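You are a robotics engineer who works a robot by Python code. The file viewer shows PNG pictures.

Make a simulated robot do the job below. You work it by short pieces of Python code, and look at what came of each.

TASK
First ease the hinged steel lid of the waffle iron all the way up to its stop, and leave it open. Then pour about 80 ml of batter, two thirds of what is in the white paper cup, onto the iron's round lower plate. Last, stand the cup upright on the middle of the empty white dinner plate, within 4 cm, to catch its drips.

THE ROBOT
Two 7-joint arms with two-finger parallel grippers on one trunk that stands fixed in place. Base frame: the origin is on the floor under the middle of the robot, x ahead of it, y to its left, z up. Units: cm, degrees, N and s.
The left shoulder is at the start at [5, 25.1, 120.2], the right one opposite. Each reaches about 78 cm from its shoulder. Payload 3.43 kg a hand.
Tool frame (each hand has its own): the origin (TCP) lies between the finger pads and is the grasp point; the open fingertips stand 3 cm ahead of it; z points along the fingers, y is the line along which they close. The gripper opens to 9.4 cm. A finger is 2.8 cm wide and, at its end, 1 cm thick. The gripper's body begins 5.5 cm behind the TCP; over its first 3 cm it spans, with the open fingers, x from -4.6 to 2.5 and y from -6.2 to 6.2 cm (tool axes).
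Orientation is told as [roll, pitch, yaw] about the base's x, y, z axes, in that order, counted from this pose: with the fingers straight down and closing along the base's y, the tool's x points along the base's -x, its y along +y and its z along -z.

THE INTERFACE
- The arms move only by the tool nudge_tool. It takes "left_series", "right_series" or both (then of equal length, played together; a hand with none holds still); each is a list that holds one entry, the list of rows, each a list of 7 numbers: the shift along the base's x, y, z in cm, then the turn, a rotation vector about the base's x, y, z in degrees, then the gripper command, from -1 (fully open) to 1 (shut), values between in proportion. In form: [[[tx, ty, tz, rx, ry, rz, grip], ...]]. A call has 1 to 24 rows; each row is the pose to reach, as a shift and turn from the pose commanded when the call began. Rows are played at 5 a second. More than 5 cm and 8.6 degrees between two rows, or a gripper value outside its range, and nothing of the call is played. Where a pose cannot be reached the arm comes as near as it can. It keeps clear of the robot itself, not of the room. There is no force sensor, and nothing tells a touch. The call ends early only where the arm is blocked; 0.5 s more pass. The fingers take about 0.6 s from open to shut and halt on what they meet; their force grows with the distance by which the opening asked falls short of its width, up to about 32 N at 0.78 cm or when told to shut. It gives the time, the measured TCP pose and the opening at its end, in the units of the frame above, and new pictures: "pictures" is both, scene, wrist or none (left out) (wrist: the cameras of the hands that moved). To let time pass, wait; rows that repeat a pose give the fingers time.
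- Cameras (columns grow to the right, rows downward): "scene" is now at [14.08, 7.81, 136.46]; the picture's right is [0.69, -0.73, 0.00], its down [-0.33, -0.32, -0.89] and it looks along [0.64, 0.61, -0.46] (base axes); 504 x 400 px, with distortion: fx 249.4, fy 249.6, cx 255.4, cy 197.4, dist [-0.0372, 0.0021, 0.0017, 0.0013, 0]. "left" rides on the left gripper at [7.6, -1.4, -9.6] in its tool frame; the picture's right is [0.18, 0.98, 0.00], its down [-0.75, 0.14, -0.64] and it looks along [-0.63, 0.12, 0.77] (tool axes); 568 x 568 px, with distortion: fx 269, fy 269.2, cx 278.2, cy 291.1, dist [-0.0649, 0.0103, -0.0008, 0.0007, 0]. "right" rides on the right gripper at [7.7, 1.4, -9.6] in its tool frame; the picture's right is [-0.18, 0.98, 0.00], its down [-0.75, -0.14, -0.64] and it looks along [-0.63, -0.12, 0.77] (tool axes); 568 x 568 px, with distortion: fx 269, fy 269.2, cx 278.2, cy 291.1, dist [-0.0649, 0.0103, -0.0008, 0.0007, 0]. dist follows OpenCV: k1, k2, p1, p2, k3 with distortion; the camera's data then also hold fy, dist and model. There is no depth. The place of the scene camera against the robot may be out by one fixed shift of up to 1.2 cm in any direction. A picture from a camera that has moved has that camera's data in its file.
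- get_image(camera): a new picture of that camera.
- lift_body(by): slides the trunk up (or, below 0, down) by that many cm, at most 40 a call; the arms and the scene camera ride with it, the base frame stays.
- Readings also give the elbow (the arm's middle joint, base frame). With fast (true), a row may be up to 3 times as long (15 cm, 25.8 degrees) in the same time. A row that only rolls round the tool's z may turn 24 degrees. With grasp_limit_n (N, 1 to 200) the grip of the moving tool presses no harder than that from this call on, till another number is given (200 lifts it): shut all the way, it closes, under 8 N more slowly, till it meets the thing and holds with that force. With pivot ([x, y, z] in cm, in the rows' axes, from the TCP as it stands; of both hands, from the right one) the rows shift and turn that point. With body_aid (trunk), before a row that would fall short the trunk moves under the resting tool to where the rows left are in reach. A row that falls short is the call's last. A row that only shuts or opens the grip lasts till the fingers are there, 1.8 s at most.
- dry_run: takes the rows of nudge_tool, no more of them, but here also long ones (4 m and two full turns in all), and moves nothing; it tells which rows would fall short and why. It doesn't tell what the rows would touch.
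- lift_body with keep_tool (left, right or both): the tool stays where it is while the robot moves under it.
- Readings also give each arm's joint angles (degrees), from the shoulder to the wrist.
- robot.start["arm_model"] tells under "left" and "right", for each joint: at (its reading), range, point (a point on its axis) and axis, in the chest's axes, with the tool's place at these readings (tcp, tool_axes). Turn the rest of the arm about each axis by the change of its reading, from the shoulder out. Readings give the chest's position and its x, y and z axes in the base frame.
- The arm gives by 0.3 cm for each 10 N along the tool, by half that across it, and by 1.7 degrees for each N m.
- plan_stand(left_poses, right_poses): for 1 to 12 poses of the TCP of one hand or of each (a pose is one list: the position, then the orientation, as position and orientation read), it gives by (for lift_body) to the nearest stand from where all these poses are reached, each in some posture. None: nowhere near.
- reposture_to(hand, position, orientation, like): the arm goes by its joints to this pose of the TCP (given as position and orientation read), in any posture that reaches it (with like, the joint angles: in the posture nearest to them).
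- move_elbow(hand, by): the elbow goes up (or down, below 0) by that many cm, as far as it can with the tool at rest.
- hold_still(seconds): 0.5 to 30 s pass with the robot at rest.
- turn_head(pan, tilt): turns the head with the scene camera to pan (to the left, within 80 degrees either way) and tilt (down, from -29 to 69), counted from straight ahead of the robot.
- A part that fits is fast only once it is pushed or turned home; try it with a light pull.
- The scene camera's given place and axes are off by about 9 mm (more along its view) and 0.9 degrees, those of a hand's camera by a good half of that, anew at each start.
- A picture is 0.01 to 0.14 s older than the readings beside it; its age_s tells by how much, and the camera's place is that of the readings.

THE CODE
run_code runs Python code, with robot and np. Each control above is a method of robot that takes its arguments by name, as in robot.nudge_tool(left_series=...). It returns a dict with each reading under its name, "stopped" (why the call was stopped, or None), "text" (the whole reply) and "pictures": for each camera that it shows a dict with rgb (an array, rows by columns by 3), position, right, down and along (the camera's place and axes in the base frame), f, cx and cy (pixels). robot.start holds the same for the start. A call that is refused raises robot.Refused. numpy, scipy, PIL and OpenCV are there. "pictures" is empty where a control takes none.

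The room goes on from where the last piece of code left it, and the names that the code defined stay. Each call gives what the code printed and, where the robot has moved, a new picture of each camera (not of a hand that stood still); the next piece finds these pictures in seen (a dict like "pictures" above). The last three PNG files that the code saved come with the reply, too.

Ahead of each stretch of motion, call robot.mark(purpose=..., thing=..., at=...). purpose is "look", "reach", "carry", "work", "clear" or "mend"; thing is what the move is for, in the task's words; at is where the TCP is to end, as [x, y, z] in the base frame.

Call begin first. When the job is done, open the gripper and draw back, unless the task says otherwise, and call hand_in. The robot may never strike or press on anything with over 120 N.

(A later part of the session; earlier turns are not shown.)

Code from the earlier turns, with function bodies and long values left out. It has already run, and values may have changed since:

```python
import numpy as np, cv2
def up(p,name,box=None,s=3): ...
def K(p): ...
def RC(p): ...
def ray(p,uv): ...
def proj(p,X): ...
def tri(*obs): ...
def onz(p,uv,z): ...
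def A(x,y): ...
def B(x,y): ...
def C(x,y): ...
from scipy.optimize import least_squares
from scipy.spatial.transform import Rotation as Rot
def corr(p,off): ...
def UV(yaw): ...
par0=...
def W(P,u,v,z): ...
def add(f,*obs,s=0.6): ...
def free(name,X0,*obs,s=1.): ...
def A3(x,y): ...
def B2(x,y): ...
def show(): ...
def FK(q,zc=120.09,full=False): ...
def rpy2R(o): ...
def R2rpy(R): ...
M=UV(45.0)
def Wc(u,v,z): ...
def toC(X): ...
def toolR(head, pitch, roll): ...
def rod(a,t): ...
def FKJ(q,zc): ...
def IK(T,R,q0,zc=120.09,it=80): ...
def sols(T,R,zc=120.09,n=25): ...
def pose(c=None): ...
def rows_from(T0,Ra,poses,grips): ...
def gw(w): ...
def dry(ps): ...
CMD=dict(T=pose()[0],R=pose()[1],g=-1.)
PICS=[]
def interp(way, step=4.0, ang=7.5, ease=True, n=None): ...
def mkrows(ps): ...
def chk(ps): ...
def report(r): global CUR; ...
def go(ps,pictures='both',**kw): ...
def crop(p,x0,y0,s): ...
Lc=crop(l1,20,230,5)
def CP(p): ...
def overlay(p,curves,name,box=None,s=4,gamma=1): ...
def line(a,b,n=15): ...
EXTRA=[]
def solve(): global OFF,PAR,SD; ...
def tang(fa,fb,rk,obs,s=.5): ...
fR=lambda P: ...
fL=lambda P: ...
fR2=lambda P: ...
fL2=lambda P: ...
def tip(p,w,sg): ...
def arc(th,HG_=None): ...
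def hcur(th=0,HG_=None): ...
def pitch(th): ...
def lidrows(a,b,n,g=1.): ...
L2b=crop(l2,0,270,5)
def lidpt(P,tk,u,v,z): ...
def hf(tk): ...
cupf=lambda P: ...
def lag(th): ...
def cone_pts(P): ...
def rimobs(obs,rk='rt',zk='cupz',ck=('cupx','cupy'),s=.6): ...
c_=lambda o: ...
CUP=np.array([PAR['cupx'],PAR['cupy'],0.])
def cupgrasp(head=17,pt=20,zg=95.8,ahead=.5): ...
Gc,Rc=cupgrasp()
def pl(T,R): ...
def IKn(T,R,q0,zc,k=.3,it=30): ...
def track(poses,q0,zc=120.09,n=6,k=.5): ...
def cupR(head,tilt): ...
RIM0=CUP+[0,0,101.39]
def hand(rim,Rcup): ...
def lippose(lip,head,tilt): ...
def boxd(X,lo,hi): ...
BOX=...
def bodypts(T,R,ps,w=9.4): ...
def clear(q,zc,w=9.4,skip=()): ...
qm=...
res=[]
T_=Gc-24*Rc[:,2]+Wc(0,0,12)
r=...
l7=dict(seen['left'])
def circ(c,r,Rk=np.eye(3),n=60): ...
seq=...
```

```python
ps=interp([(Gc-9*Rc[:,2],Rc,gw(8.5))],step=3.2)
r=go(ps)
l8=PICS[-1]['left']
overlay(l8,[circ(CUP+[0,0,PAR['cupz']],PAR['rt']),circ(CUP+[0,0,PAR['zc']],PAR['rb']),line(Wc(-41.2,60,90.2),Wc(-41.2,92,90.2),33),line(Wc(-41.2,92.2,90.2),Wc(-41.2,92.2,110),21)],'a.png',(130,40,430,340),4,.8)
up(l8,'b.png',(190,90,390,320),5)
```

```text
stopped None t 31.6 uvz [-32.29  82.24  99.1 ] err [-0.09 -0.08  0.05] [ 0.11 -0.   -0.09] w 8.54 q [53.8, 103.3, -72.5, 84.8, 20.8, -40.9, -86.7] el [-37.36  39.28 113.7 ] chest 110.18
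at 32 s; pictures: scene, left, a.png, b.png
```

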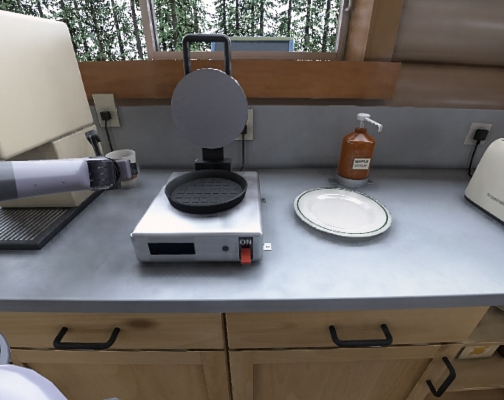

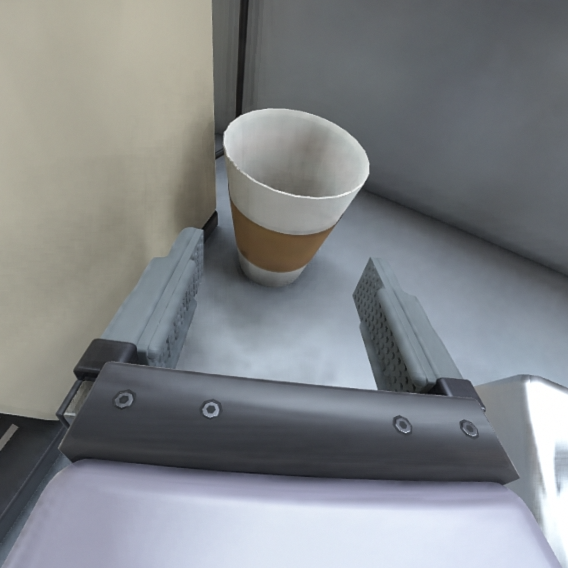

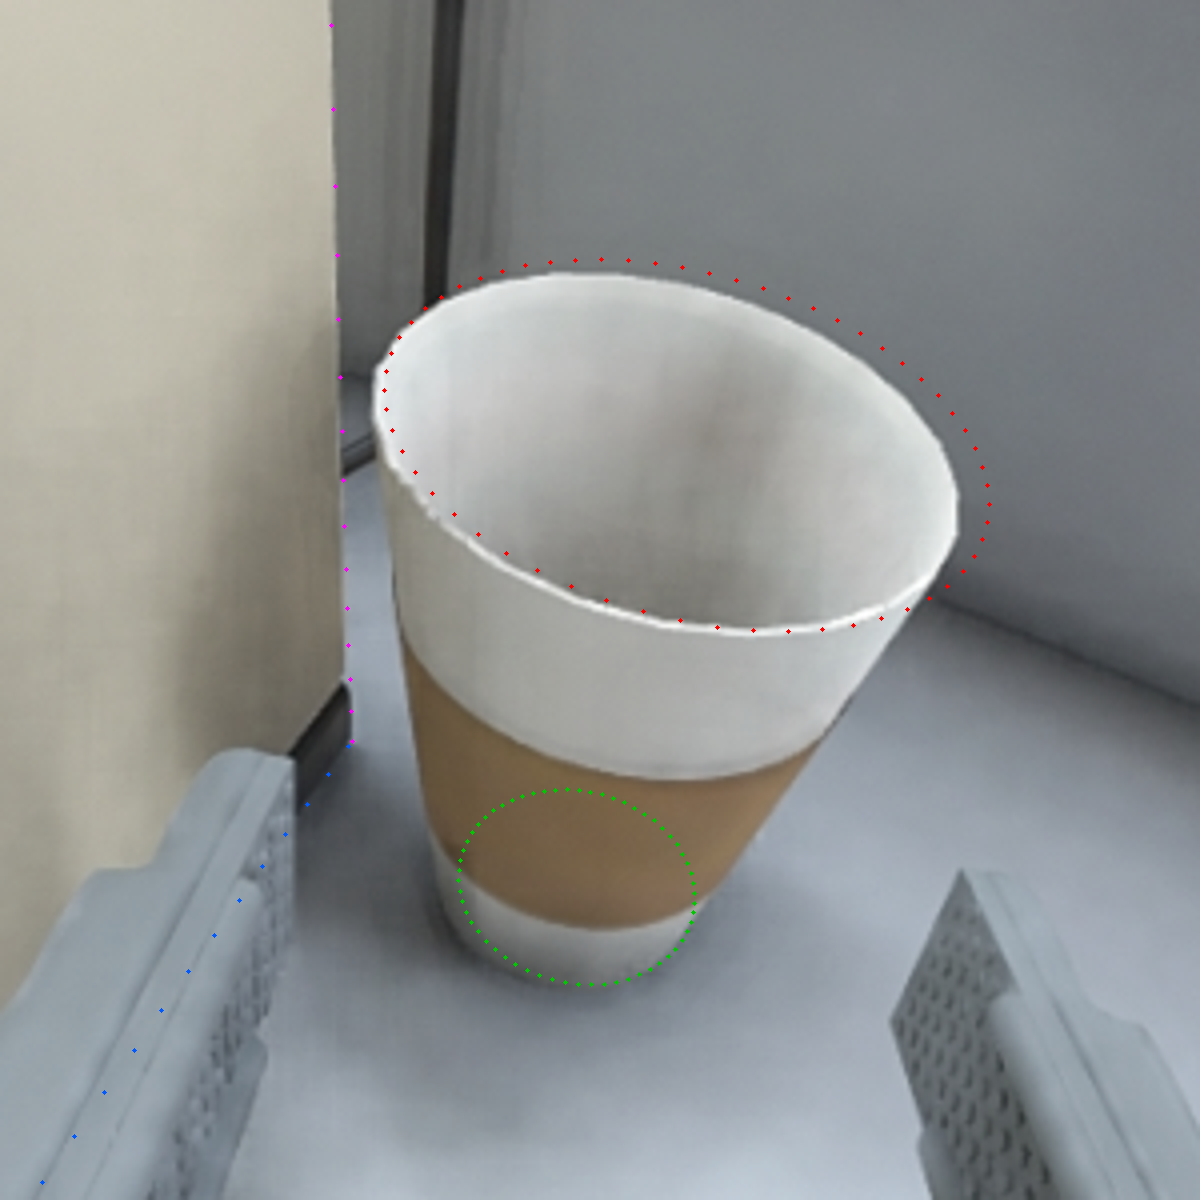

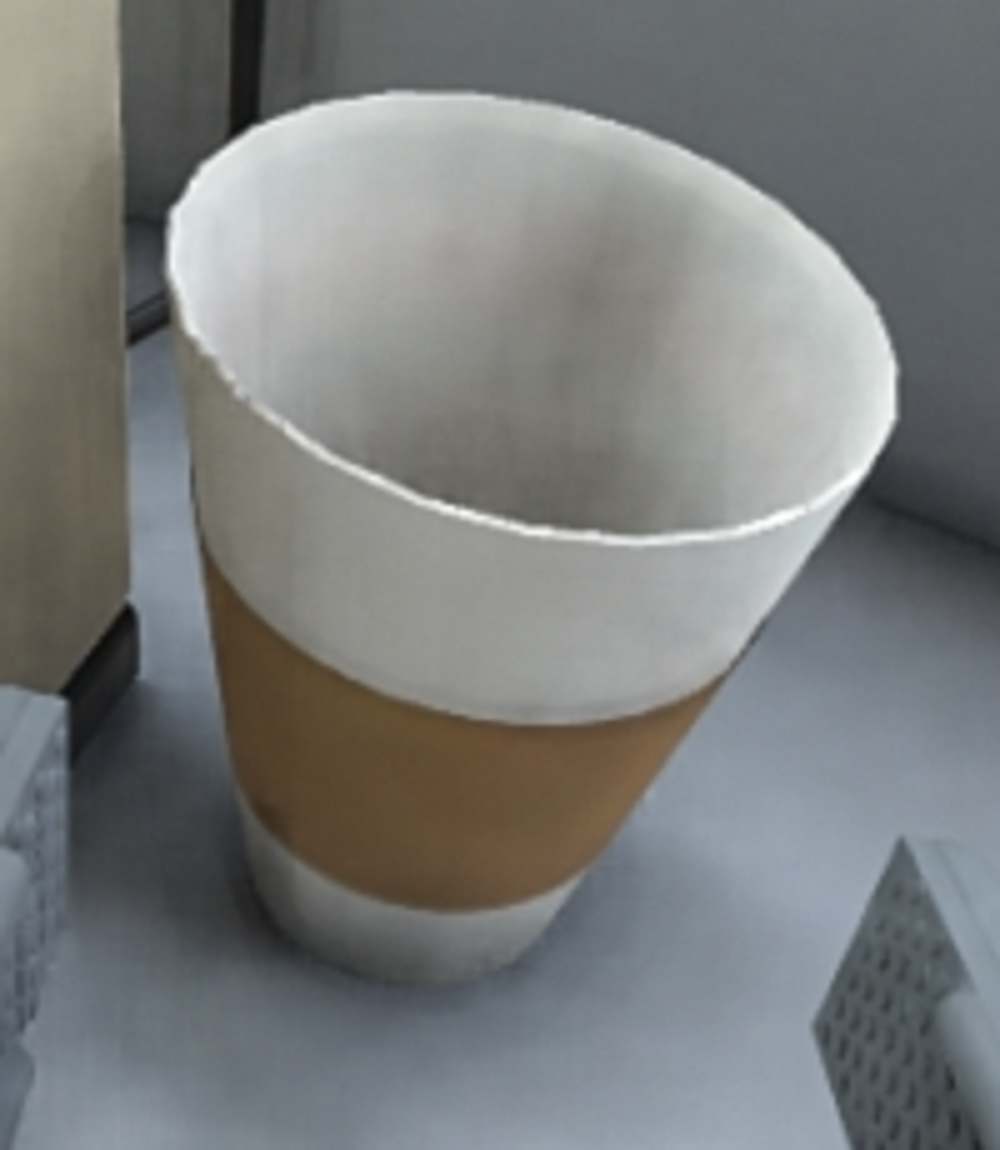

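```python
L7=crop(l7,220,100,9);L8=crop(l8,190,90,5)
rimobs([L7(238,262),L7(300,168),L7(480,124),L7(700,158),L7(860,257),L7(945,390),L7(860,507),L7(690,544),L7(520,518),L7(330,427),
        L8(166,250),L8(220,148),L8(430,90),L8(620,122),L8(800,220),L8(898,390),L8(820,510),L8(630,547),L8(450,520),L8(300,446)],s=.4)
rimobs([L7(310,1055),L7(400,1108),L7(500,1124),L7(600,1105),L8(275,925),L8(350,972),L8(430,985),L8(510,965)],'rb','zc',s=1.)
def coneobs(obs,dr=0,s=.5):
    for p,uv in obs:
        def f(P,cp,p=p,uv=uv):
            o,d=ray(cp(p),uv);c=np.array([P['cupx'],P['cupy']])
            t0=(c-o[:2])@d[:2]/(d[:2]@d[:2]);t=t0+np.linspace(-3,3,121);X=o+t[:,None]*d
            rr=P['rb']+(P['rt']-P['rb'])*(X[:,2]-P['zc'])/(P['cupz']-P['zc'])+(P['sl'] if dr else 0)
            return (np.linalg.norm(X[:,:2]-c,axis=1)-rr).min()/t0*p['f']/s
        EXTRA.append(f)
par0['sl']=.08
coneobs([L7(244,400),L7(890,545),L7(276,930),L7(283,985),L7(660,1005),L7(640,1050),L8(182,380),L8(830,528),L8(790,585),L8(246,850),L8(570,895),L8(545,930)])
coneobs([L7(257,650),L7(266,800),L7(790,760),L7(720,900),L8(210,620),L8(226,740),L8(700,720),L8(630,815)],1)
par0.update(cu=-41.2,cv=92.2)
def vline(obs):
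    for p,uv in obs:
        def f(P,cp,p=p,uv=uv):
            o,d=ray(cp(p),uv);c=Wc(P['cu'],P['cv'],0)-o
            return (d[0]*c[1]-d[1]*c[0])/np.linalg.norm(d[:2])/np.linalg.norm(c[:2])*p['f']/.7
        EXTRA.append(f)
vline([L7(181,30),L7(166,330),L7(153,650),L8(119,30),L8(125,300),L8(131,580),Lc(270,482),Lc(70,638),L2b(230,457),L2b(20,602)])
r=solve();show();print({k:round(float(SD[k]),2) for k in['rt','rb','zc','cupx','cupy','cupz','cu','cv']});print(r.fun.round(1)[-82:])
print(toC([PAR['cupx'],PAR['cupy'],PAR['cupz']]))
# finger outline in the tool frame: points taken on the plane x=+1.3
for nm,o in dict(tip_in=crop(l8,130,40,4)(293,760),tip_out=crop(l8,130,40,4)(215,755),step_out=crop(l8,130,40,4)(88,872),pad=crop(l8,130,40,4)(255,882),root=(l8,(93,339))).items():
    oo,d=ray(CP(l8),o[1]);oo=l8['R'].T@(oo-l8['T']);d=l8['R'].T@d;print(nm,oo+d*(1.3-oo[0])/d[0])
```

```text
{'yaw': 44.99, 'uc': -4.96, 'hw': 12.41, 'vf': 54.95, 'vb': 84.7, 'zt': 97.39, 'lu': 0.49, 'lz': 93.96, 'd1': -14.42, 'd2': -5.56, 'dz1': 95.24, 'dz2': 92.54, 'hb': 4.97, 'hv': 54.07, 'hz': 101.86, 'hv2': 62.49, 'hz2': 102.16, 'zc': 89.95, 'tu': 9.21, 'tv1': 59.58, 'tv2': 80.61, 'cupx': 39.64, 'cupy': 89.19, 'cupz': 100.97, 'plx': 72.14, 'ply': 30.55, 'plz': 90.74, 'cm1x': 12.8, 'cm1y': 70.2, 'cm1z': 92.11, 'cm2x': 23.13, 'cm2y': 80.89, 'cm2z': 92.67, 'labx': 90.33, 'laby': 34.2, 'labz': 98.55, 'sw': 2.84, 'sv': 84.35, 'sz': 102.75, 'ew': 4.86, 'ev1': 81.53, 'ev2': 85.2, 'ez': 101.47, 'cm3x': 35.87, 'cm3y': 94.63, 'cm3z': 109.94, 'hr': 0.84, 'fx': 1.34, 'fz': 3.03, 'fy': 0.08, 'gv': 83.2, 'gz': 102.1, 't3': 55.96, 'ol1x': 74.32, 'ol1y': 74.96, 'ol1z': 112.08, 'ol2x': 74.64, 'ol2y': 75.42, 'ol2z': 100.85, 'ol3x': 79.55, 'ol3y': 70.38, 'ol3z': 100.73, 'ol4x': 46.27, 'ol4y': 103.34, 'ol4z': 116.92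, 'rt': 4.33, 'rb': 2.91, 'pr': 9.73, 'pz': 99.76, 'px_': 46.54, 'py_': 53.53, 'dr': 12.35, 'dz': 91.92, 'sl': 0.07, 'cu': -41.13, 'cv': 92.27}
{'scene': array([ 1.04, -0.28,  1.23,  1.62,  0.16,  0.34]), 'left': array([-0.12, -0.75,  0.22, -0.21,  0.63, -0.05]), 'right': array([ 0.01, -0.08, -0.06, -0.04,  0.13,  0.19])}
{'rt': 0.02, 'rb': 0.03, 'zc': 0.1, 'cupx': 0.05, 'cupy': 0.08, 'cupz': 0.05, 'cu': 0.14, 'cv': 0.25}
[-0.3  0.1 -0.9 -2.2 -0.5  0.1  1.3 -0.7  1.9  1.1  1.5  0.6 -0.2 -0.7  0.6  1.   0.7 -0.7 -2.3 -0.5 -0.4  1.7 -0.   0.  -0.7 -0.7  0.6  1.  -0.2
 -0.5  0.1 -1.2  2.3 -0.2 -0.9  0.1  0.3 -0.4 -0.6 -0.4  1.3 -0.4 -0.4 -1.3 -1.   1.7  1.1  0.3  1.1 -0.4 -1.   0.7  0.5  0.5  0.1 -0.2 -1.4  0.9
 -0.4  0.1  0.4  1.3 -0.3  1.1  2.9  0.3  0.6 -0.4 -2.5  0.6 -0.7  2.1 -0.2  0.  -0.3 -0.2 -0.1  0.4  0.6  0.5  0.3  0.5]
[-35.03  91.09 100.97]
tip_in [ 1.3  -4.39  3.19]
tip_out [ 1.3  -5.3   3.01]
step_out [ 1.3  -5.83  0.22]
pad [ 1.3  -4.18  0.48]
root [ 1.3  -5.95 -4.12]
at 32 s; pictures: none, as the robot has not moved
```

```python
CUP=np.array([PAR['cupx'],PAR['cupy'],0.]);ZC=PAR['zc']
HD=15
Gc,Rc=cupgrasp(HD,20,95.4,.6)
ps=interp([(Gc-6*Rc[:,2],Rc,gw(8.4)),(Gc,Rc,gw(8.4))],step=1.6)
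ps=[(a,b,gw(8.5)) for a,b,c in ps]
ps+=[(Gc,Rc,gw(8.5)),(Gc,Rc,1.)]
if chk(ps):
    robot.mark(purpose='reach',thing='white paper cup',at=list(map(float,Gc)))
    r=go(ps,grasp_limit_n=8)
    l9=PICS[-1]['left']
    overlay(l9,[circ(CUP+[0,0,PAR['cupz']],PAR['rt'])],'a.png',(110,60,510,420),3,.8)
```

```text
9 every row is in reach
stopped None t 34.5 uvz [-34.87  90.45  95.73] err [ 0.01 -0.1   0.12] [ 0.1   0.03 -0.1 ] w 7.51 q [54.4, 84.7, -68.3, 48.8, 28.9, -22.9, -105.7] el [-32.19  45.22 108.11] chest 110.18
at 35 s; pictures: scene, left, a.png
```

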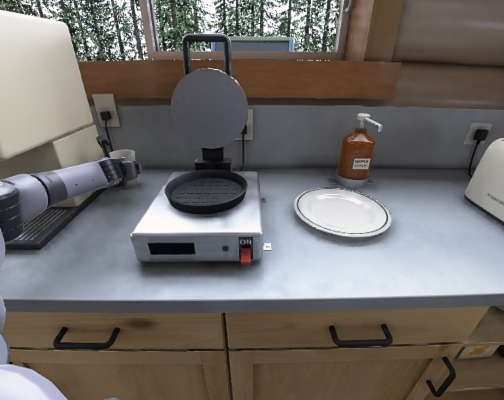

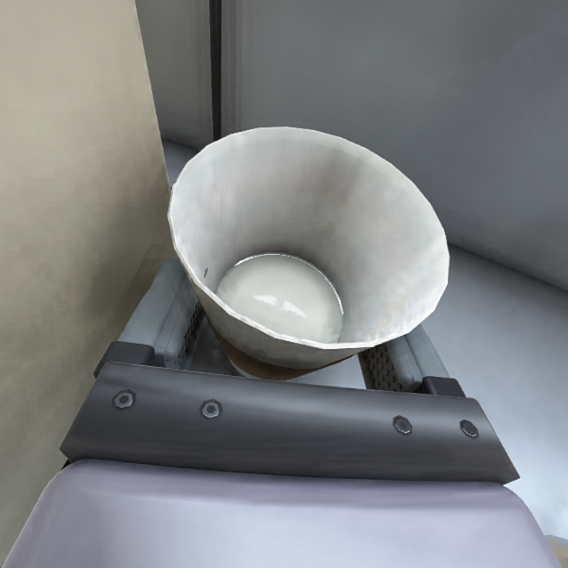

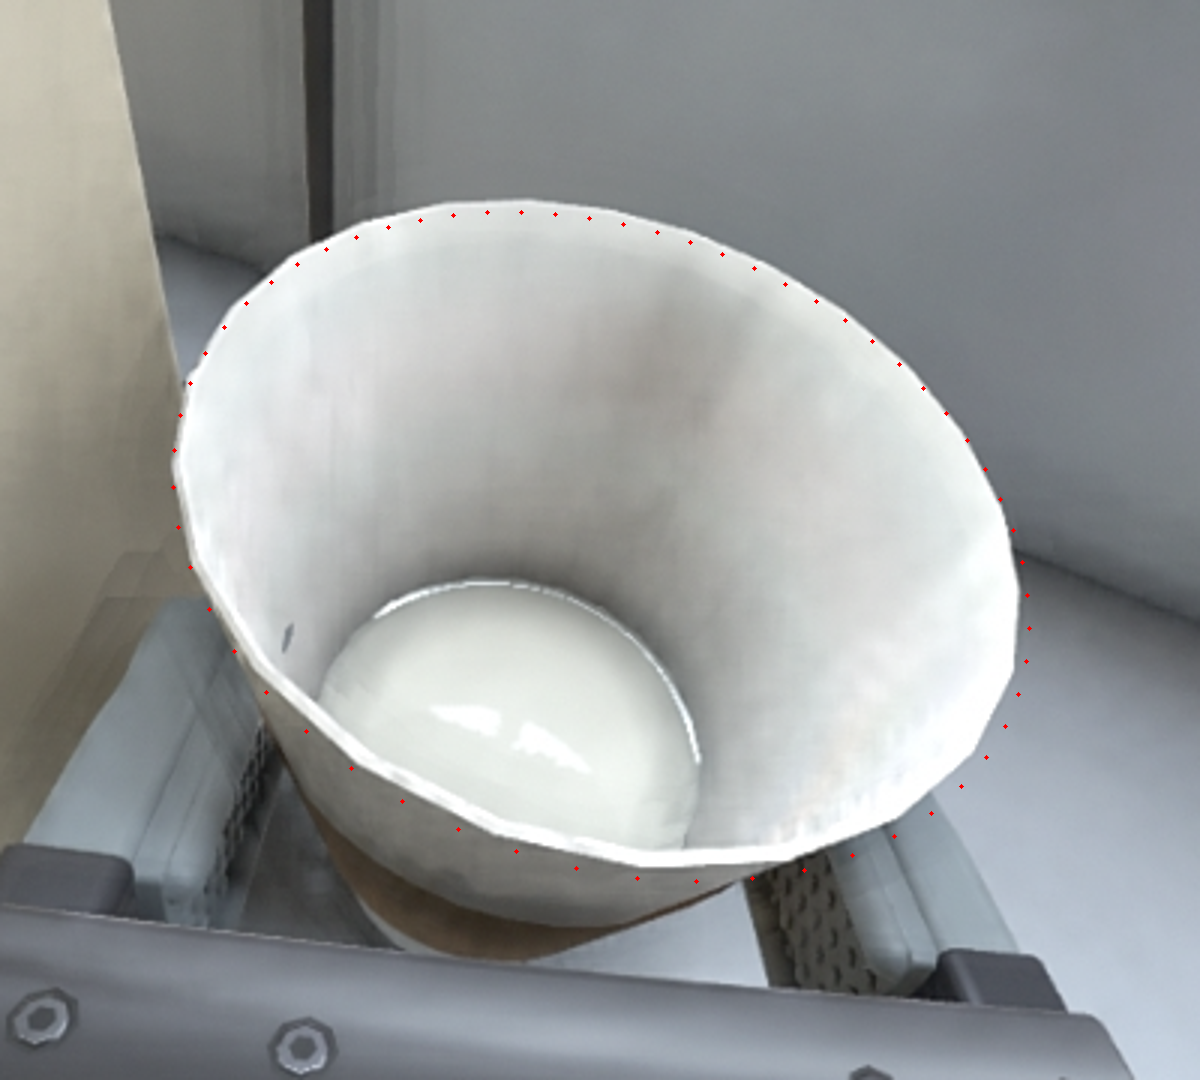

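```python
L9=crop(l9,110,60,3)
rim9=[L9(*a)[1] for a in[(172,462),(186,380),(230,306),(290,256),(360,222),(445,202),(530,199),(615,209),(695,231),(770,265),(842,308),(908,364),(962,428),(1002,503),(1020,590),(1016,668),(975,752),(897,820),(785,862),(645,868),(497,835),(358,765),(255,672),(193,562)]]
RT=4.355;RB=2.92;HC=11.02
def fitrim(p,uvs,c0,n0,r=RT,poly=False,wn=0):
    q=CP(p);rs=[ray(q,uv) for uv in uvs]
    e1=np.cross(n0,[1,0.3,0.1]);e1/=np.linalg.norm(e1);e2=np.cross(n0,e1)
    def un(x):
        n=n0+x[3]*e1+x[4]*e2;return c0+x[:3],n/np.linalg.norm(n)
    def res(x):
        c,n=un(x);out=[]
        if poly:
            a=e1-n*(e1@n);a/=np.linalg.norm(a);b=np.cross(n,a)
            t=x[5]-np.arange(len(uvs))*2*np.pi/24
            return (proj(q,c+r*(np.outer(np.cos(t),a)+np.outer(np.sin(t),b)))-np.array(uvs)).ravel()
        for o,d in rs:
            t=(c-o)@n/(d@n);X=o+t*d;out.append((np.linalg.norm(X-c)-r)/t*269*abs(d@n)**.5)
        return np.r_[out,wn*x[3:5]]
    x0=np.zeros(6 if poly else 5)
    if poly:
        o,d=rs[0];X=o+d*((c0-o)@n0/(d@n0))-c0;x0[5]=np.arctan2(X@e2,X@e1)
    s=least_squares(res,x0);return (*un(s.x),np.sqrt(np.mean(s.fun**2)))
for poly in(False,True):
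    c,n,e=fitrim(l9,rim9,RIM0,np.array([0,0,1.]),poly=poly);print(toC(c),np.degrees(toC(n))[:2],e)
c9,n9=c,n
def wallhit(p,uv,c,n,wall=.1):
    o,d=ray(CP(p),uv);t=np.linspace(0,40,8001);X=o+t[:,None]*d;h=(X-c)@n
    rr=np.linalg.norm(X-c-np.outer(h,n),axis=1)-(RT-.02-wall+(RT-RB)*h/HC)
    i=np.where((rr[:-1]<0)&(rr[1:]>=0))[0]
    return X[i[-1]]
for a in[(322,692),(375,617),(440,586),(500,580),(560,591),(630,632),(680,695),(700,760),(690,830)]:
    X=wallhit(l9,L9(*a)[1],c9,n9);print(toC(X),round((X-c9)@n9,2))
def vol(tilt,head=0.,wall=.1,bot=.3,rt=None):
    # ml held below a level that stands `head` cm over the lip
    rt=(RT-.02-wall) if rt is None else rt;h=np.linspace(-(HC-bot),0,600);r=rt+(RT-RB)*h/HC;t=np.radians(tilt)
    # height above lip: h cos t + (rt - y) sin t <= head
    y=np.clip((rt+(h*np.cos(t)-head)/max(np.sin(t),1e-6))/r,-1,1)
    return np.trapezoid(r*r*(np.arccos(y)-y*np.sqrt(1-y*y)),h)
print('level for 120:',[(d,round(vol(0,-d),1)) for d in(6.2,6.4,6.6,6.8,7,7.2)])
for t in range(58,84,2): print(t,[round(vol(t,h),1) for h in(0,.1,.2,.3,.5)])
```

```text
[-35.09  91.22 100.96] [ 0.56 -1.1 ] 0.19891361407299546
[-35.12  91.24 100.98] [ 0.3 -0.9] 1.0900419137053297
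[-38.46  90.83  94.17] -6.81
[-38.25  92.61  94.22] -6.79
[-37.43  93.8   94.22] -6.81
[-36.43  94.44  94.22] -6.81
[-35.27  94.69  94.24] -6.79
[-33.74  94.38  94.22] -6.8
[-32.5   93.4   94.23] -6.77
[-31.89  92.17  94.32] -6.65
[-31.81  90.75  94.44] -6.51
level for 120: [(6.2, np.float64(139.8)), (6.4, np.float64(132.6)), (6.6, np.float64(125.5)), (6.8, np.float64(118.5)), (7, np.float64(111.0)), (7.2, np.float64(104.2))]
58 [np.float64(140.0), np.float64(147.1), np.float64(154.2), np.float64(161.4), np.float64(175.9)]
60 [np.float64(124.1), np.float64(131.1), np.float64(138.2), np.float64(145.4), np.float64(160.1)]
62 [np.float64(108.5), np.float64(115.3), np.float64(122.3), np.float64(129.4), np.float64(143.9)]
64 [np.float64(93.4), np.float64(100.0), np.float64(106.7), np.float64(113.7), np.float64(127.9)]
66 [np.float64(79.0), np.float64(85.3), np.float64(91.8), np.float64(98.5), np.float64(112.3)]
68 [np.float64(65.3), np.float64(71.3), np.float64(77.5), np.float64(83.9), np.float64(97.2)]
70 [np.float64(52.5), np.float64(58.1), np.float64(64.0), np.float64(70.1), np.float64(82.9)]
72 [np.float64(40.6), np.float64(45.8), np.float64(51.3), np.float64(57.1), np.float64(69.3)]
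74 [np.float64(29.7), np.float64(34.5), np.float64(39.6), np.float64(45.0), np.float64(56.5)]
76 [np.float64(20.0), np.float64(24.3), np.float64(29.0), np.float64(33.9), np.float64(44.6)]
78 [np.float64(11.7), np.float64(15.4), np.float64(19.5), np.float64(23.9), np.float64(33.7)]
80 [np.float64(5.0), np.float64(7.9), np.float64(11.3), np.float64(15.2), np.float64(23.9)]
82 [np.float64(0.5), np.float64(2.3), np.float64(4.9), np.float64(8.0), np.float64(15.5)]
at 35 s; pictures: none, as the robot has not moved
```

```python
from scipy.interpolate import PchipInterpolator
RIM0=np.array([c9[0],c9[1],100.97]);Rc0=cupR(HD,0)
Tm,Rm=pose()
# cup in the hand, against the commanded pose
tT=Rc0.T@(CMD['T']-RIM0);tR=Rc0.T@CMD['R']
cT=Rm.T@(RIM0-Tm);cR=Rm.T@Rc0   # cup in the measured tool frame
print(tT,cT)
def lp(u,v,z,head,tilt):
    Rk=cupR(head,tilt);return hand(Wc(u,v,z)-Rk@np.array([0,-RT,0]),Rk)
def cuppts(T,R):
    Rk=R@tR.T;c=T-Rk@tT
    return np.vstack([circ(c+Rk[:,2]*h,RT+(RT-RB)*h/HC,Rk,24) for h in(0,-3.7,-7.4,-HC)])
def handpts(T,R,w=7.5):
    L=[]
    for sg in(-1,1):
        for x in(-1.4,1.4):
            L+=[(x,sg*(w/2+1.05),3),(x,sg*(w/2+1.6),.3),(x,sg*(w/2+1.7),-4)]
        for x in(-4.6,-1,2.5):
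            for z in(-5.5,-7,-8.5): L.append((x,sg*6.2,z))
    for z in(-10,-13,-16,-19):
        for a in np.arange(0,6.28,.52): L.append((5*np.cos(a),5*np.sin(a),z))
    for d in np.vstack([np.eye(3),-np.eye(3)]): L.append(np.array([7.6,-1.4,-9.6])+3*d)
    return T+np.array(L)@R.T
PAN=toC([PAR['px_'],PAR['py_'],0])[:2];print(PAN)
BOX['pan']=((-14.7,61,97),(4.8,80.5,99.85));BOX['iron']=((-17.4,54.5,90),(7.5,85,97.5));BOX['cm']=((-75,56,90),(-41.1,92.4,140));BOX['counter']=((-100,44,0),(100,110,89.95));BOX['hinge']=((-10,81,97),(0,85.5,103))
def clr(T,R):
    X=np.vstack([cuppts(T,R),handpts(T,R)])@M.T
    return {k:round(float(boxd(X,*b).min()),1) for k,b in BOX.items() if k!='cup' and boxd(X,*b).min()<5}
def spline(keys,n,e=.35):
    keys=np.array(keys,float);d=np.diff(keys,axis=0)
    L=np.sqrt((d[:,:3]**2).sum(1)+(d[:,3:]**2).sum(1)*.3**2);s=np.r_[0,np.cumsum(L)]
    f=PchipInterpolator(s,keys);w=np.ones(n);w[0]=w[-1]=e*.7;w[1]=w[-2]=.55;w[2]=w[-3]=.85
    return f(np.cumsum(w)/w.sum()*s[-1])
l0=toC(RIM0+Rc0@np.array([0,-RT,0]));print(l0)
keys=[[*l0,HD,0],[l0[0]+.5,l0[1]-.8,l0[2]+2.5,HD,0],[-26,82,110,10,0],[-17.5,73.5,114,-2,4],[-9,70.8,112.8,-9,26],[-3.2,70.2,109.2,-10,52]]
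K_=spline(keys,24)
ps=[(*lp(*k),1.) for k in K_]
for k,p in zip(K_,ps): print(k.round(1),clr(p[0],p[1]))
for z,t in((107.8,60),(106.8,66),(106,72),(105.6,76)): print(z,t,clr(*lp(-3,70.2,z,-10,t)))
chk(ps)
```

```text
[-0.72 -0.04 -5.36] [ 5.21 -0.03 -1.01]
[-4.95 70.76]
[-30.91  92.36 100.97]
[-30.8  92.2 101.6  15.    0. ] {'cm': 0.8, 'counter': 0.6}
[-30.6  91.9 102.8  15.    0. ] {'cm': 1.1, 'counter': 1.9}
[-30.1  91.  104.3  14.9   0. ] {'cm': 1.5, 'counter': 3.3}
[-29.5  89.5 105.8  14.4   0. ] {'cm': 2.2, 'counter': 4.8}
[-28.7  87.5 107.1  13.5   0. ] {'cm': 3.0}
[-27.8  85.5 108.2  12.4   0. ] {'cm': 3.9}
[-26.8  83.4 109.3  11.    0. ] {'cm': 4.8}
[-25.8  81.7 110.2   9.7   0. ] {}
[-24.5  79.9 111.1   8.    0.2] {}
[-23.1  78.2 112.1   5.7   0.7] {}
[-21.5  76.5 113.    3.3   1.4] {}
[-19.8  75.  113.6   0.9   2.4] {}
[-18.2  73.9 114.   -1.2   3.5] {}
[-16.5  73.  114.   -3.    5.2] {}
[-14.7  72.3 113.8  -4.9   8.7] {'lid': 4.7, 'pan': 4.5}
[-12.8  71.7 113.6  -6.6  13.6] {'lid': 4.6, 'pan': 4.0}
[-11.   71.2 113.3  -8.   19.2] {'lid': 4.9, 'pan': 3.7}
[ -9.4  70.9 112.9  -8.9  24.8] {'pan': 3.7}
[ -7.9  70.6 112.4  -9.3  30.1] {'pan': 3.8}
[ -6.5  70.5 111.7  -9.6  35.7] {'pan': 3.8}
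[ -5.2  70.3 110.9  -9.8  41.6] {'pan': 3.7}
[ -4.1  70.2 110.  -10.   46.9] {'pan': 3.5}
[ -3.5  70.2 109.5 -10.   50.4] {'pan': 3.2}
[ -3.2  70.2 109.2 -10.   52. ] {'pan': 3.1}
107.8 60 {'iron': 4.8, 'pan': 2.4}
106.8 66 {'iron': 4.4, 'pan': 2.1}
106 72 {'iron': 4.3, 'pan': 1.9}
105.6 76 {'iron': 4.4, 'pan': 2.0}
24 every row is in reach
at 35 s; pictures: scene
```

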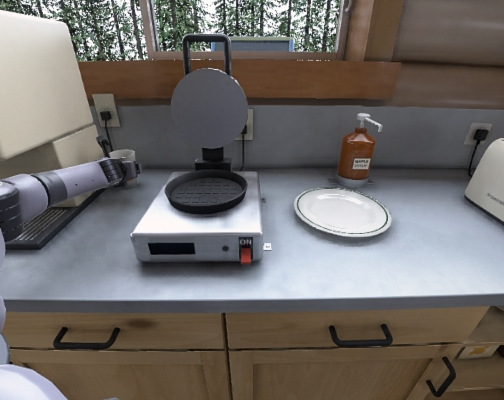

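```python
robot.mark(purpose='carry',thing='white paper cup',at=list(map(float,ps[-1][0])))
r=go(ps)
l10=PICS[-1]['left']
def cupnow(p): return p['T']+p['R']@cT,(p['R']@cR)[:,2]
c,n=cupnow(l10);print(toC(c),np.degrees(np.arccos(n[2])))
overlay(l10,[circ(c,RT,l10['R']@cR)],'a.png',(110,60,510,420),3,1.2)
```

```text
stopped None t 39.8 uvz [-10.08  70.68 109.27] err [ 0.03 -0.01 -0.03] [0.11 0.08 0.2 ] w 7.23 q [43.1, 95.5, -38.9, 122.5, 18.2, -80.6, -147.4] el [-35.16  42.45 112.57] chest 110.04
[ -5.88  70.79 112.51] 52.09786431952391
at 40 s; pictures: scene, left, a.png
```

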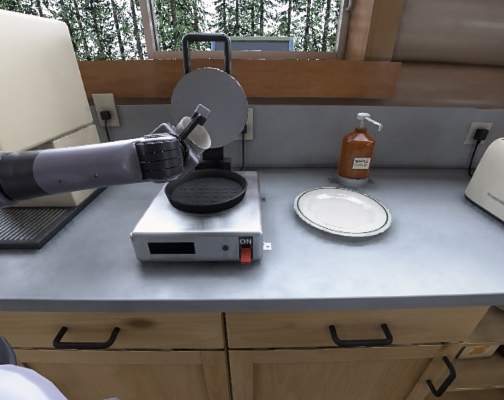

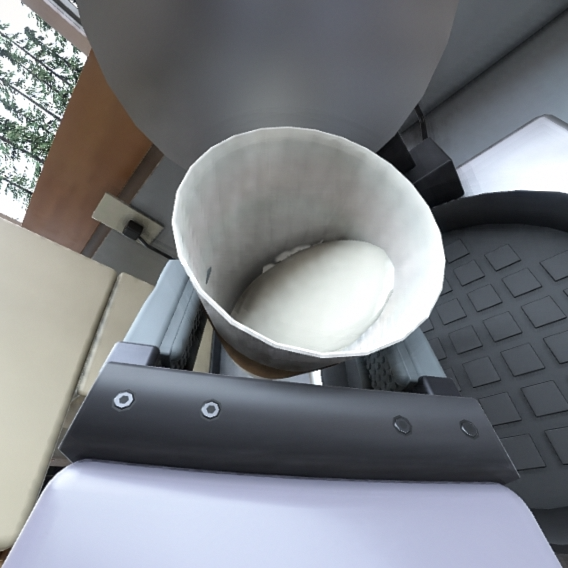

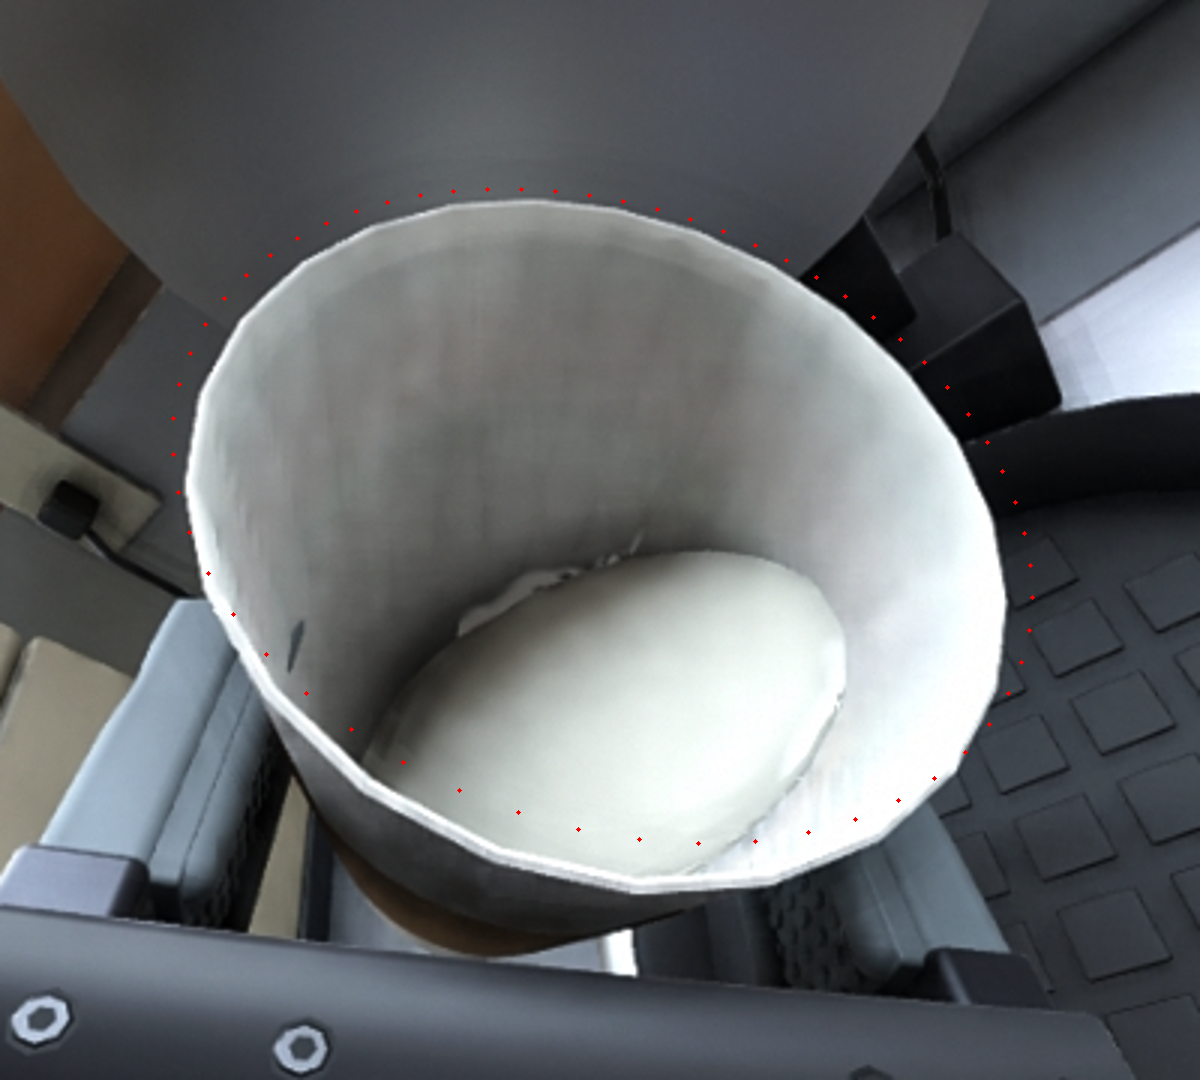

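```python
L10=crop(l10,110,60,3)
rim10=[L10(*a)[1] for a in[(186,484),(198,398),(238,320),(298,265),(368,228),(448,204),(535,199),(620,207),(700,230),(778,264),(848,308),(908,368),(958,436),(992,514),(1007,600),(1000,690),(958,772),(886,841),(778,884),(642,893),(498,862),(365,792),(265,697),(205,588)]]
def fitpoly(p,uvs,oval=True,prior=None):
    q=CP(p);c0=p['T']+p['R']@cT;Rk0=p['R']@cR
    def un(x): return c0+Rk0@x[:3],Rk0@Rot.from_rotvec(np.radians([x[3],x[4],0])).as_matrix()
    def res(x):
        c,Rk=un(x);t=x[5]-np.arange(24)*2*np.pi/24;e=x[6] if oval else 0
        X=np.c_[(RT+e)*np.cos(t),(RT-e)*np.sin(t),0*t]
        return np.r_[(proj(q,c+X@Rk.T)-np.array(uvs)).ravel(),x[6]*.01]
    s=least_squares(res,np.r_[np.zeros(5),1.9,0]);print(s.x.round(2),np.sqrt(np.mean(s.fun**2)).round(2));return un(s.x)
for ov in(False,True):
    fitpoly(l9,rim9,ov);fitpoly(l10,rim10,ov)
g=robot.get_image(camera='left');print(g['text'][:300])
l10b=g['pictures']['left'];up(l10b,'a.png',(110,60,510,420),3)
```

```text
[-0.    0.    0.01  0.06 -0.95  1.86  0.  ] 1.08
[-0.15 -0.06 -0.3   0.38 -3.97  1.87  0.  ] 1.63
[-0.02  0.03  0.06 -0.28  0.19  1.86  0.07] 0.6
[-0.17 -0.01 -0.22 -0.25 -2.04  1.86  0.11] 0.73
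taken
at 41 s; pictures: a.png
```

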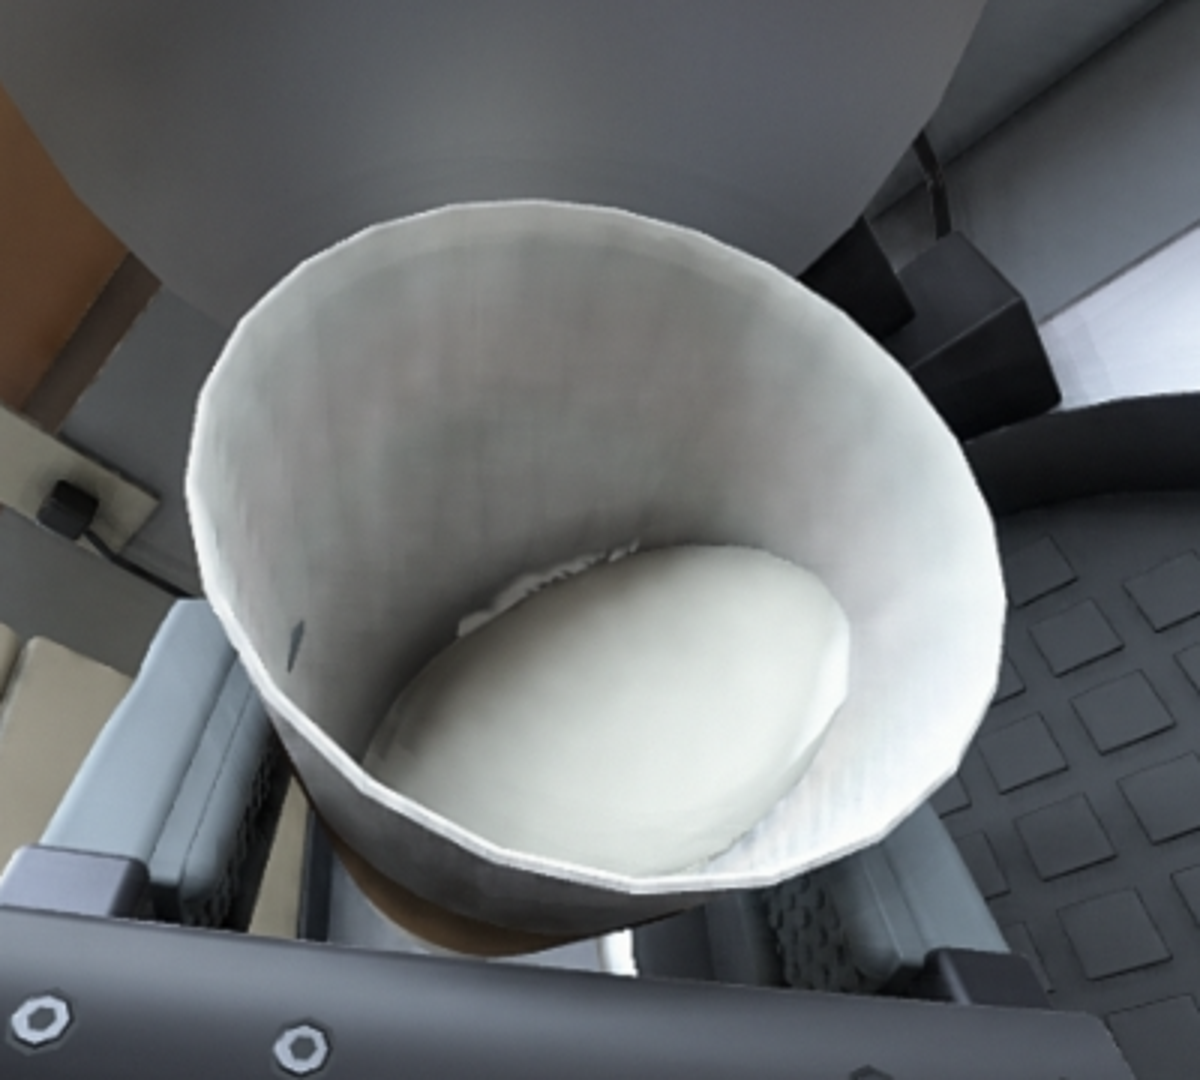

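```python
c10,Rk10=fitpoly(l10,rim10,True);OV=.11
cT=l10['R'].T@(c10-l10['T']);cR=l10['R'].T@Rk10
def cupframe(p): return p['T']+p['R']@cT,p['R']@cR
WALL=.12
def inside(Y):  # signed radial distance in cup frame
    r=RT-WALL+(RT-RB)*Y[...,2]/HC;e=OV*(1+Y[...,2]/HC).clip(0,1)
    return (np.hypot(Y[...,0]/(r+e),Y[...,1]/(r-e))-1)*r
def whit(p,uv):
    c,Rk=cupframe(p);o,d=ray(CP(p),uv);t=np.linspace(0,30,6001);X=o+t[:,None]*d;Y=(X-c)@Rk
    s=np.maximum(inside(Y),-(Y[:,2]+HC-.3));i=np.where((s[:-1]<0)&(s[1:]>=0))[0]
    return X[i[-1]],Y[i[-1]]
gx=np.arange(-4.5,4.5,.08);GY=np.stack(np.meshgrid(gx+.013,gx+.027,np.arange(-(HC-.3)+.04,0,.08),indexing='ij'),-1).reshape(-1,3);GY=GY[inside(GY)<0]
def volz(p,z):
    c,Rk=cupframe(p);return float((c[2]+GY@Rk[2]<z).sum()*.08**3)
def lipz(p):
    c,Rk=cupframe(p);t=np.linspace(0,6.2832,361);X=c+np.c_[(RT-WALL+OV)*np.cos(t),(RT-WALL-OV)*np.sin(t),0*t]@Rk.T
    return X[X[:,2].argmin()]
l10b['cam']='left';l10b['T'],l10b['R']=l10['T'],l10['R']
Lx=crop(l10b,110,60,3)
print('lip',toC(lipz(l10b)),'tilt',np.degrees(np.arccos(cupframe(l10b)[1][2,2])))
for a in[(365,755),(420,670),(500,615),(600,568),(690,546),(760,550),(820,580),(849,630),(846,700),(800,780),(740,842),(690,870)]:
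    X,Y=whit(l10b,Lx(*a)[1]);print(a,toC(X),Y,round(volz(l10b,X[2]),1))
def contour(p,z):
    c,Rk=cupframe(p);out=[]
    for t in np.linspace(0,6.2832,120):
        h=np.linspace(-(HC-.3),0,400);r=RT-WALL+(RT-RB)*h/HC;e=OV*(1+h/HC)
        X=c+np.c_[(r+e)*np.cos(t),(r-e)*np.sin(t),h]@Rk.T;i=np.where(np.diff(np.sign(X[:,2]-z))!=0)[0]
        if len(i): out.append(X[i[0]])
    return np.array(out) if out else np.array([c])
def zfor(p,V):
    c,Rk=cupframe(p);return np.sort(c[2]+GY@Rk[2])[int(V/.08**3)]
overlay(l10b,[contour(l10b,zfor(l10b,V)) for V in(120,100,140)],'a.png',(160,150,460,370),4,1.3)
```

```text
[-0.17 -0.01 -0.22 -0.25 -2.04  1.86  0.11] 0.73
lip [ -3.59  70.08 109.12] tilt 51.88399124312456
(365, 755) [-15.73  73.58 107.95] [  0.88   2.7  -10.64] 117.4
(420, 670) [-13.85  74.8  108.05] [ 2.45  1.77 -9.34] 123.2
(500, 615) [-11.74  75.17 107.76] [ 3.21  0.3  -7.96] 107.0
(600, 568) [ -9.24  74.7  107.74] [ 3.24 -1.29 -5.97] 105.6
(690, 546) [ -7.42  73.82 107.81] [ 2.74 -2.44 -4.38] 109.5
(760, 550) [ -6.34  72.87 107.83] [ 2.02 -3.17 -3.38] 110.9
(820, 580) [ -5.69  71.73 107.85] [ 1.03 -3.67 -2.67] 112.0
(849, 630) [ -5.59  70.71 107.86] [ 0.05 -3.83 -2.42] 112.3
(846, 700) [ -5.96  69.73 107.87] [-0.98 -3.7  -2.53] 112.8
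(800, 780) [ -6.87  68.97 107.81] [-1.9  -3.27 -3.14] 109.5
(740, 842) [ -7.86  68.47 107.85] [-2.59 -2.69 -3.8 ] 111.6
(690, 870) [ -8.87  68.56 107.44] [-2.71 -2.38 -4.84] 89.6
at 41 s; pictures: a.png
```

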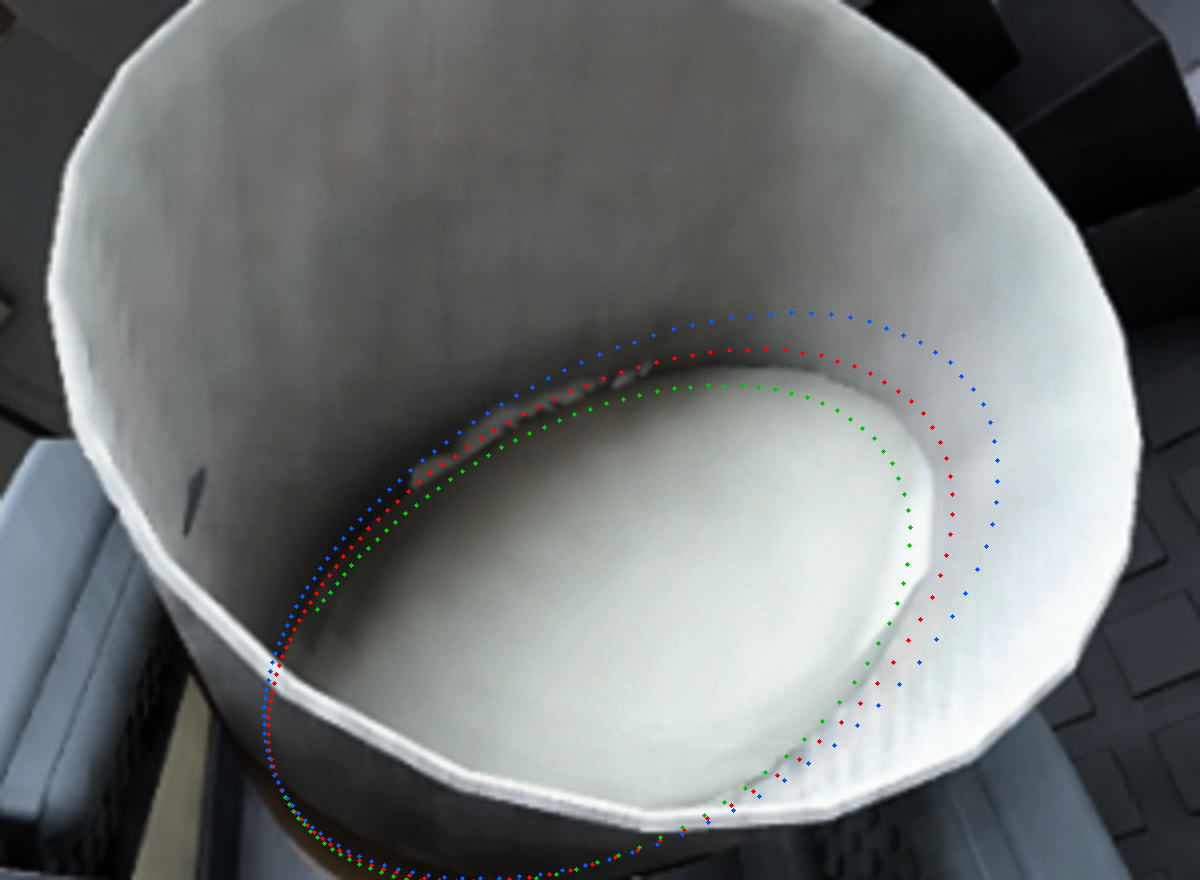

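```python
tR=cR.T;tT=-cR.T@cT
def lipz_for(t): return float(np.interp(t,[0,26,52,60,66,72,76,82],[114,112.8,109.0,107.7,106.7,105.9,105.5,105.2]))
def pourpose(t): return (*lp(-3.2,70.2,lipz_for(t),-10,t),1.)
def tiltrows(a,b,n):
    w=np.ones(n)
    if n>4: w[0]=w[-1]=.5
    return [pourpose(t) for t in a+(b-a)*np.cumsum(w)/w.sum()]
ps=tiltrows(52,70,14)
print([clr(*pourpose(t)[:2]) for t in(60,70,76,80)])
def snap():
    g=robot.get_image(camera='left');p=g['pictures']['left'];p['cam']='left'
    if 'left_position' in g: p['T'],p['R']=pose(g)
    else: p['T'],p['R']=pose()
    p['clock']=g.get('clock');return p
if chk(ps+tiltrows(70,80,4)):
    robot.mark(purpose='work',thing='batter in the white paper cup',at=list(map(float,pourpose(74)[0])))
    r=go(ps)
    l11=PICS[-1]['left']
    r=robot.hold_still(seconds=1.5);report(r);l12=snap()
    for p,nm in((l11,'a.png'),(l12,'b.png')):
        overlay(p,[contour(p,zfor(p,V)) for V in(40,60,80,100)],nm,(160,110,568,440),3,1.2)
```

```text
[{'pan': 2.7}, {'iron': 4.5, 'pan': 2.1}, {'iron': 4.5, 'pan': 2.1}, {'iron': 4.8, 'pan': 2.4}]
18 every row is in reach
stopped None t 43.6 uvz [ -9.4   70.41 108.55] err [ 0.03 -0.05 -0.01] [-0.09  0.12 -0.19] w 7.23 q [41.0, 89.2, -38.7, 122.3, 8.2, -88.8, -164.2] el [-33.5   44.02 109.76] chest 110.03
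stopped None t 45.2 uvz [ -9.42  70.41 108.57] err [ 0.01 -0.05  0.01] [-0.09  0.12 -0.19] w 7.21 q [41.0, 89.3, -38.7, 122.3, 8.2, -88.8, -164.2] el [-33.5   44.02 109.76] chest 110.04
at 45 s; pictures: scene, left, a.png, b.png
```

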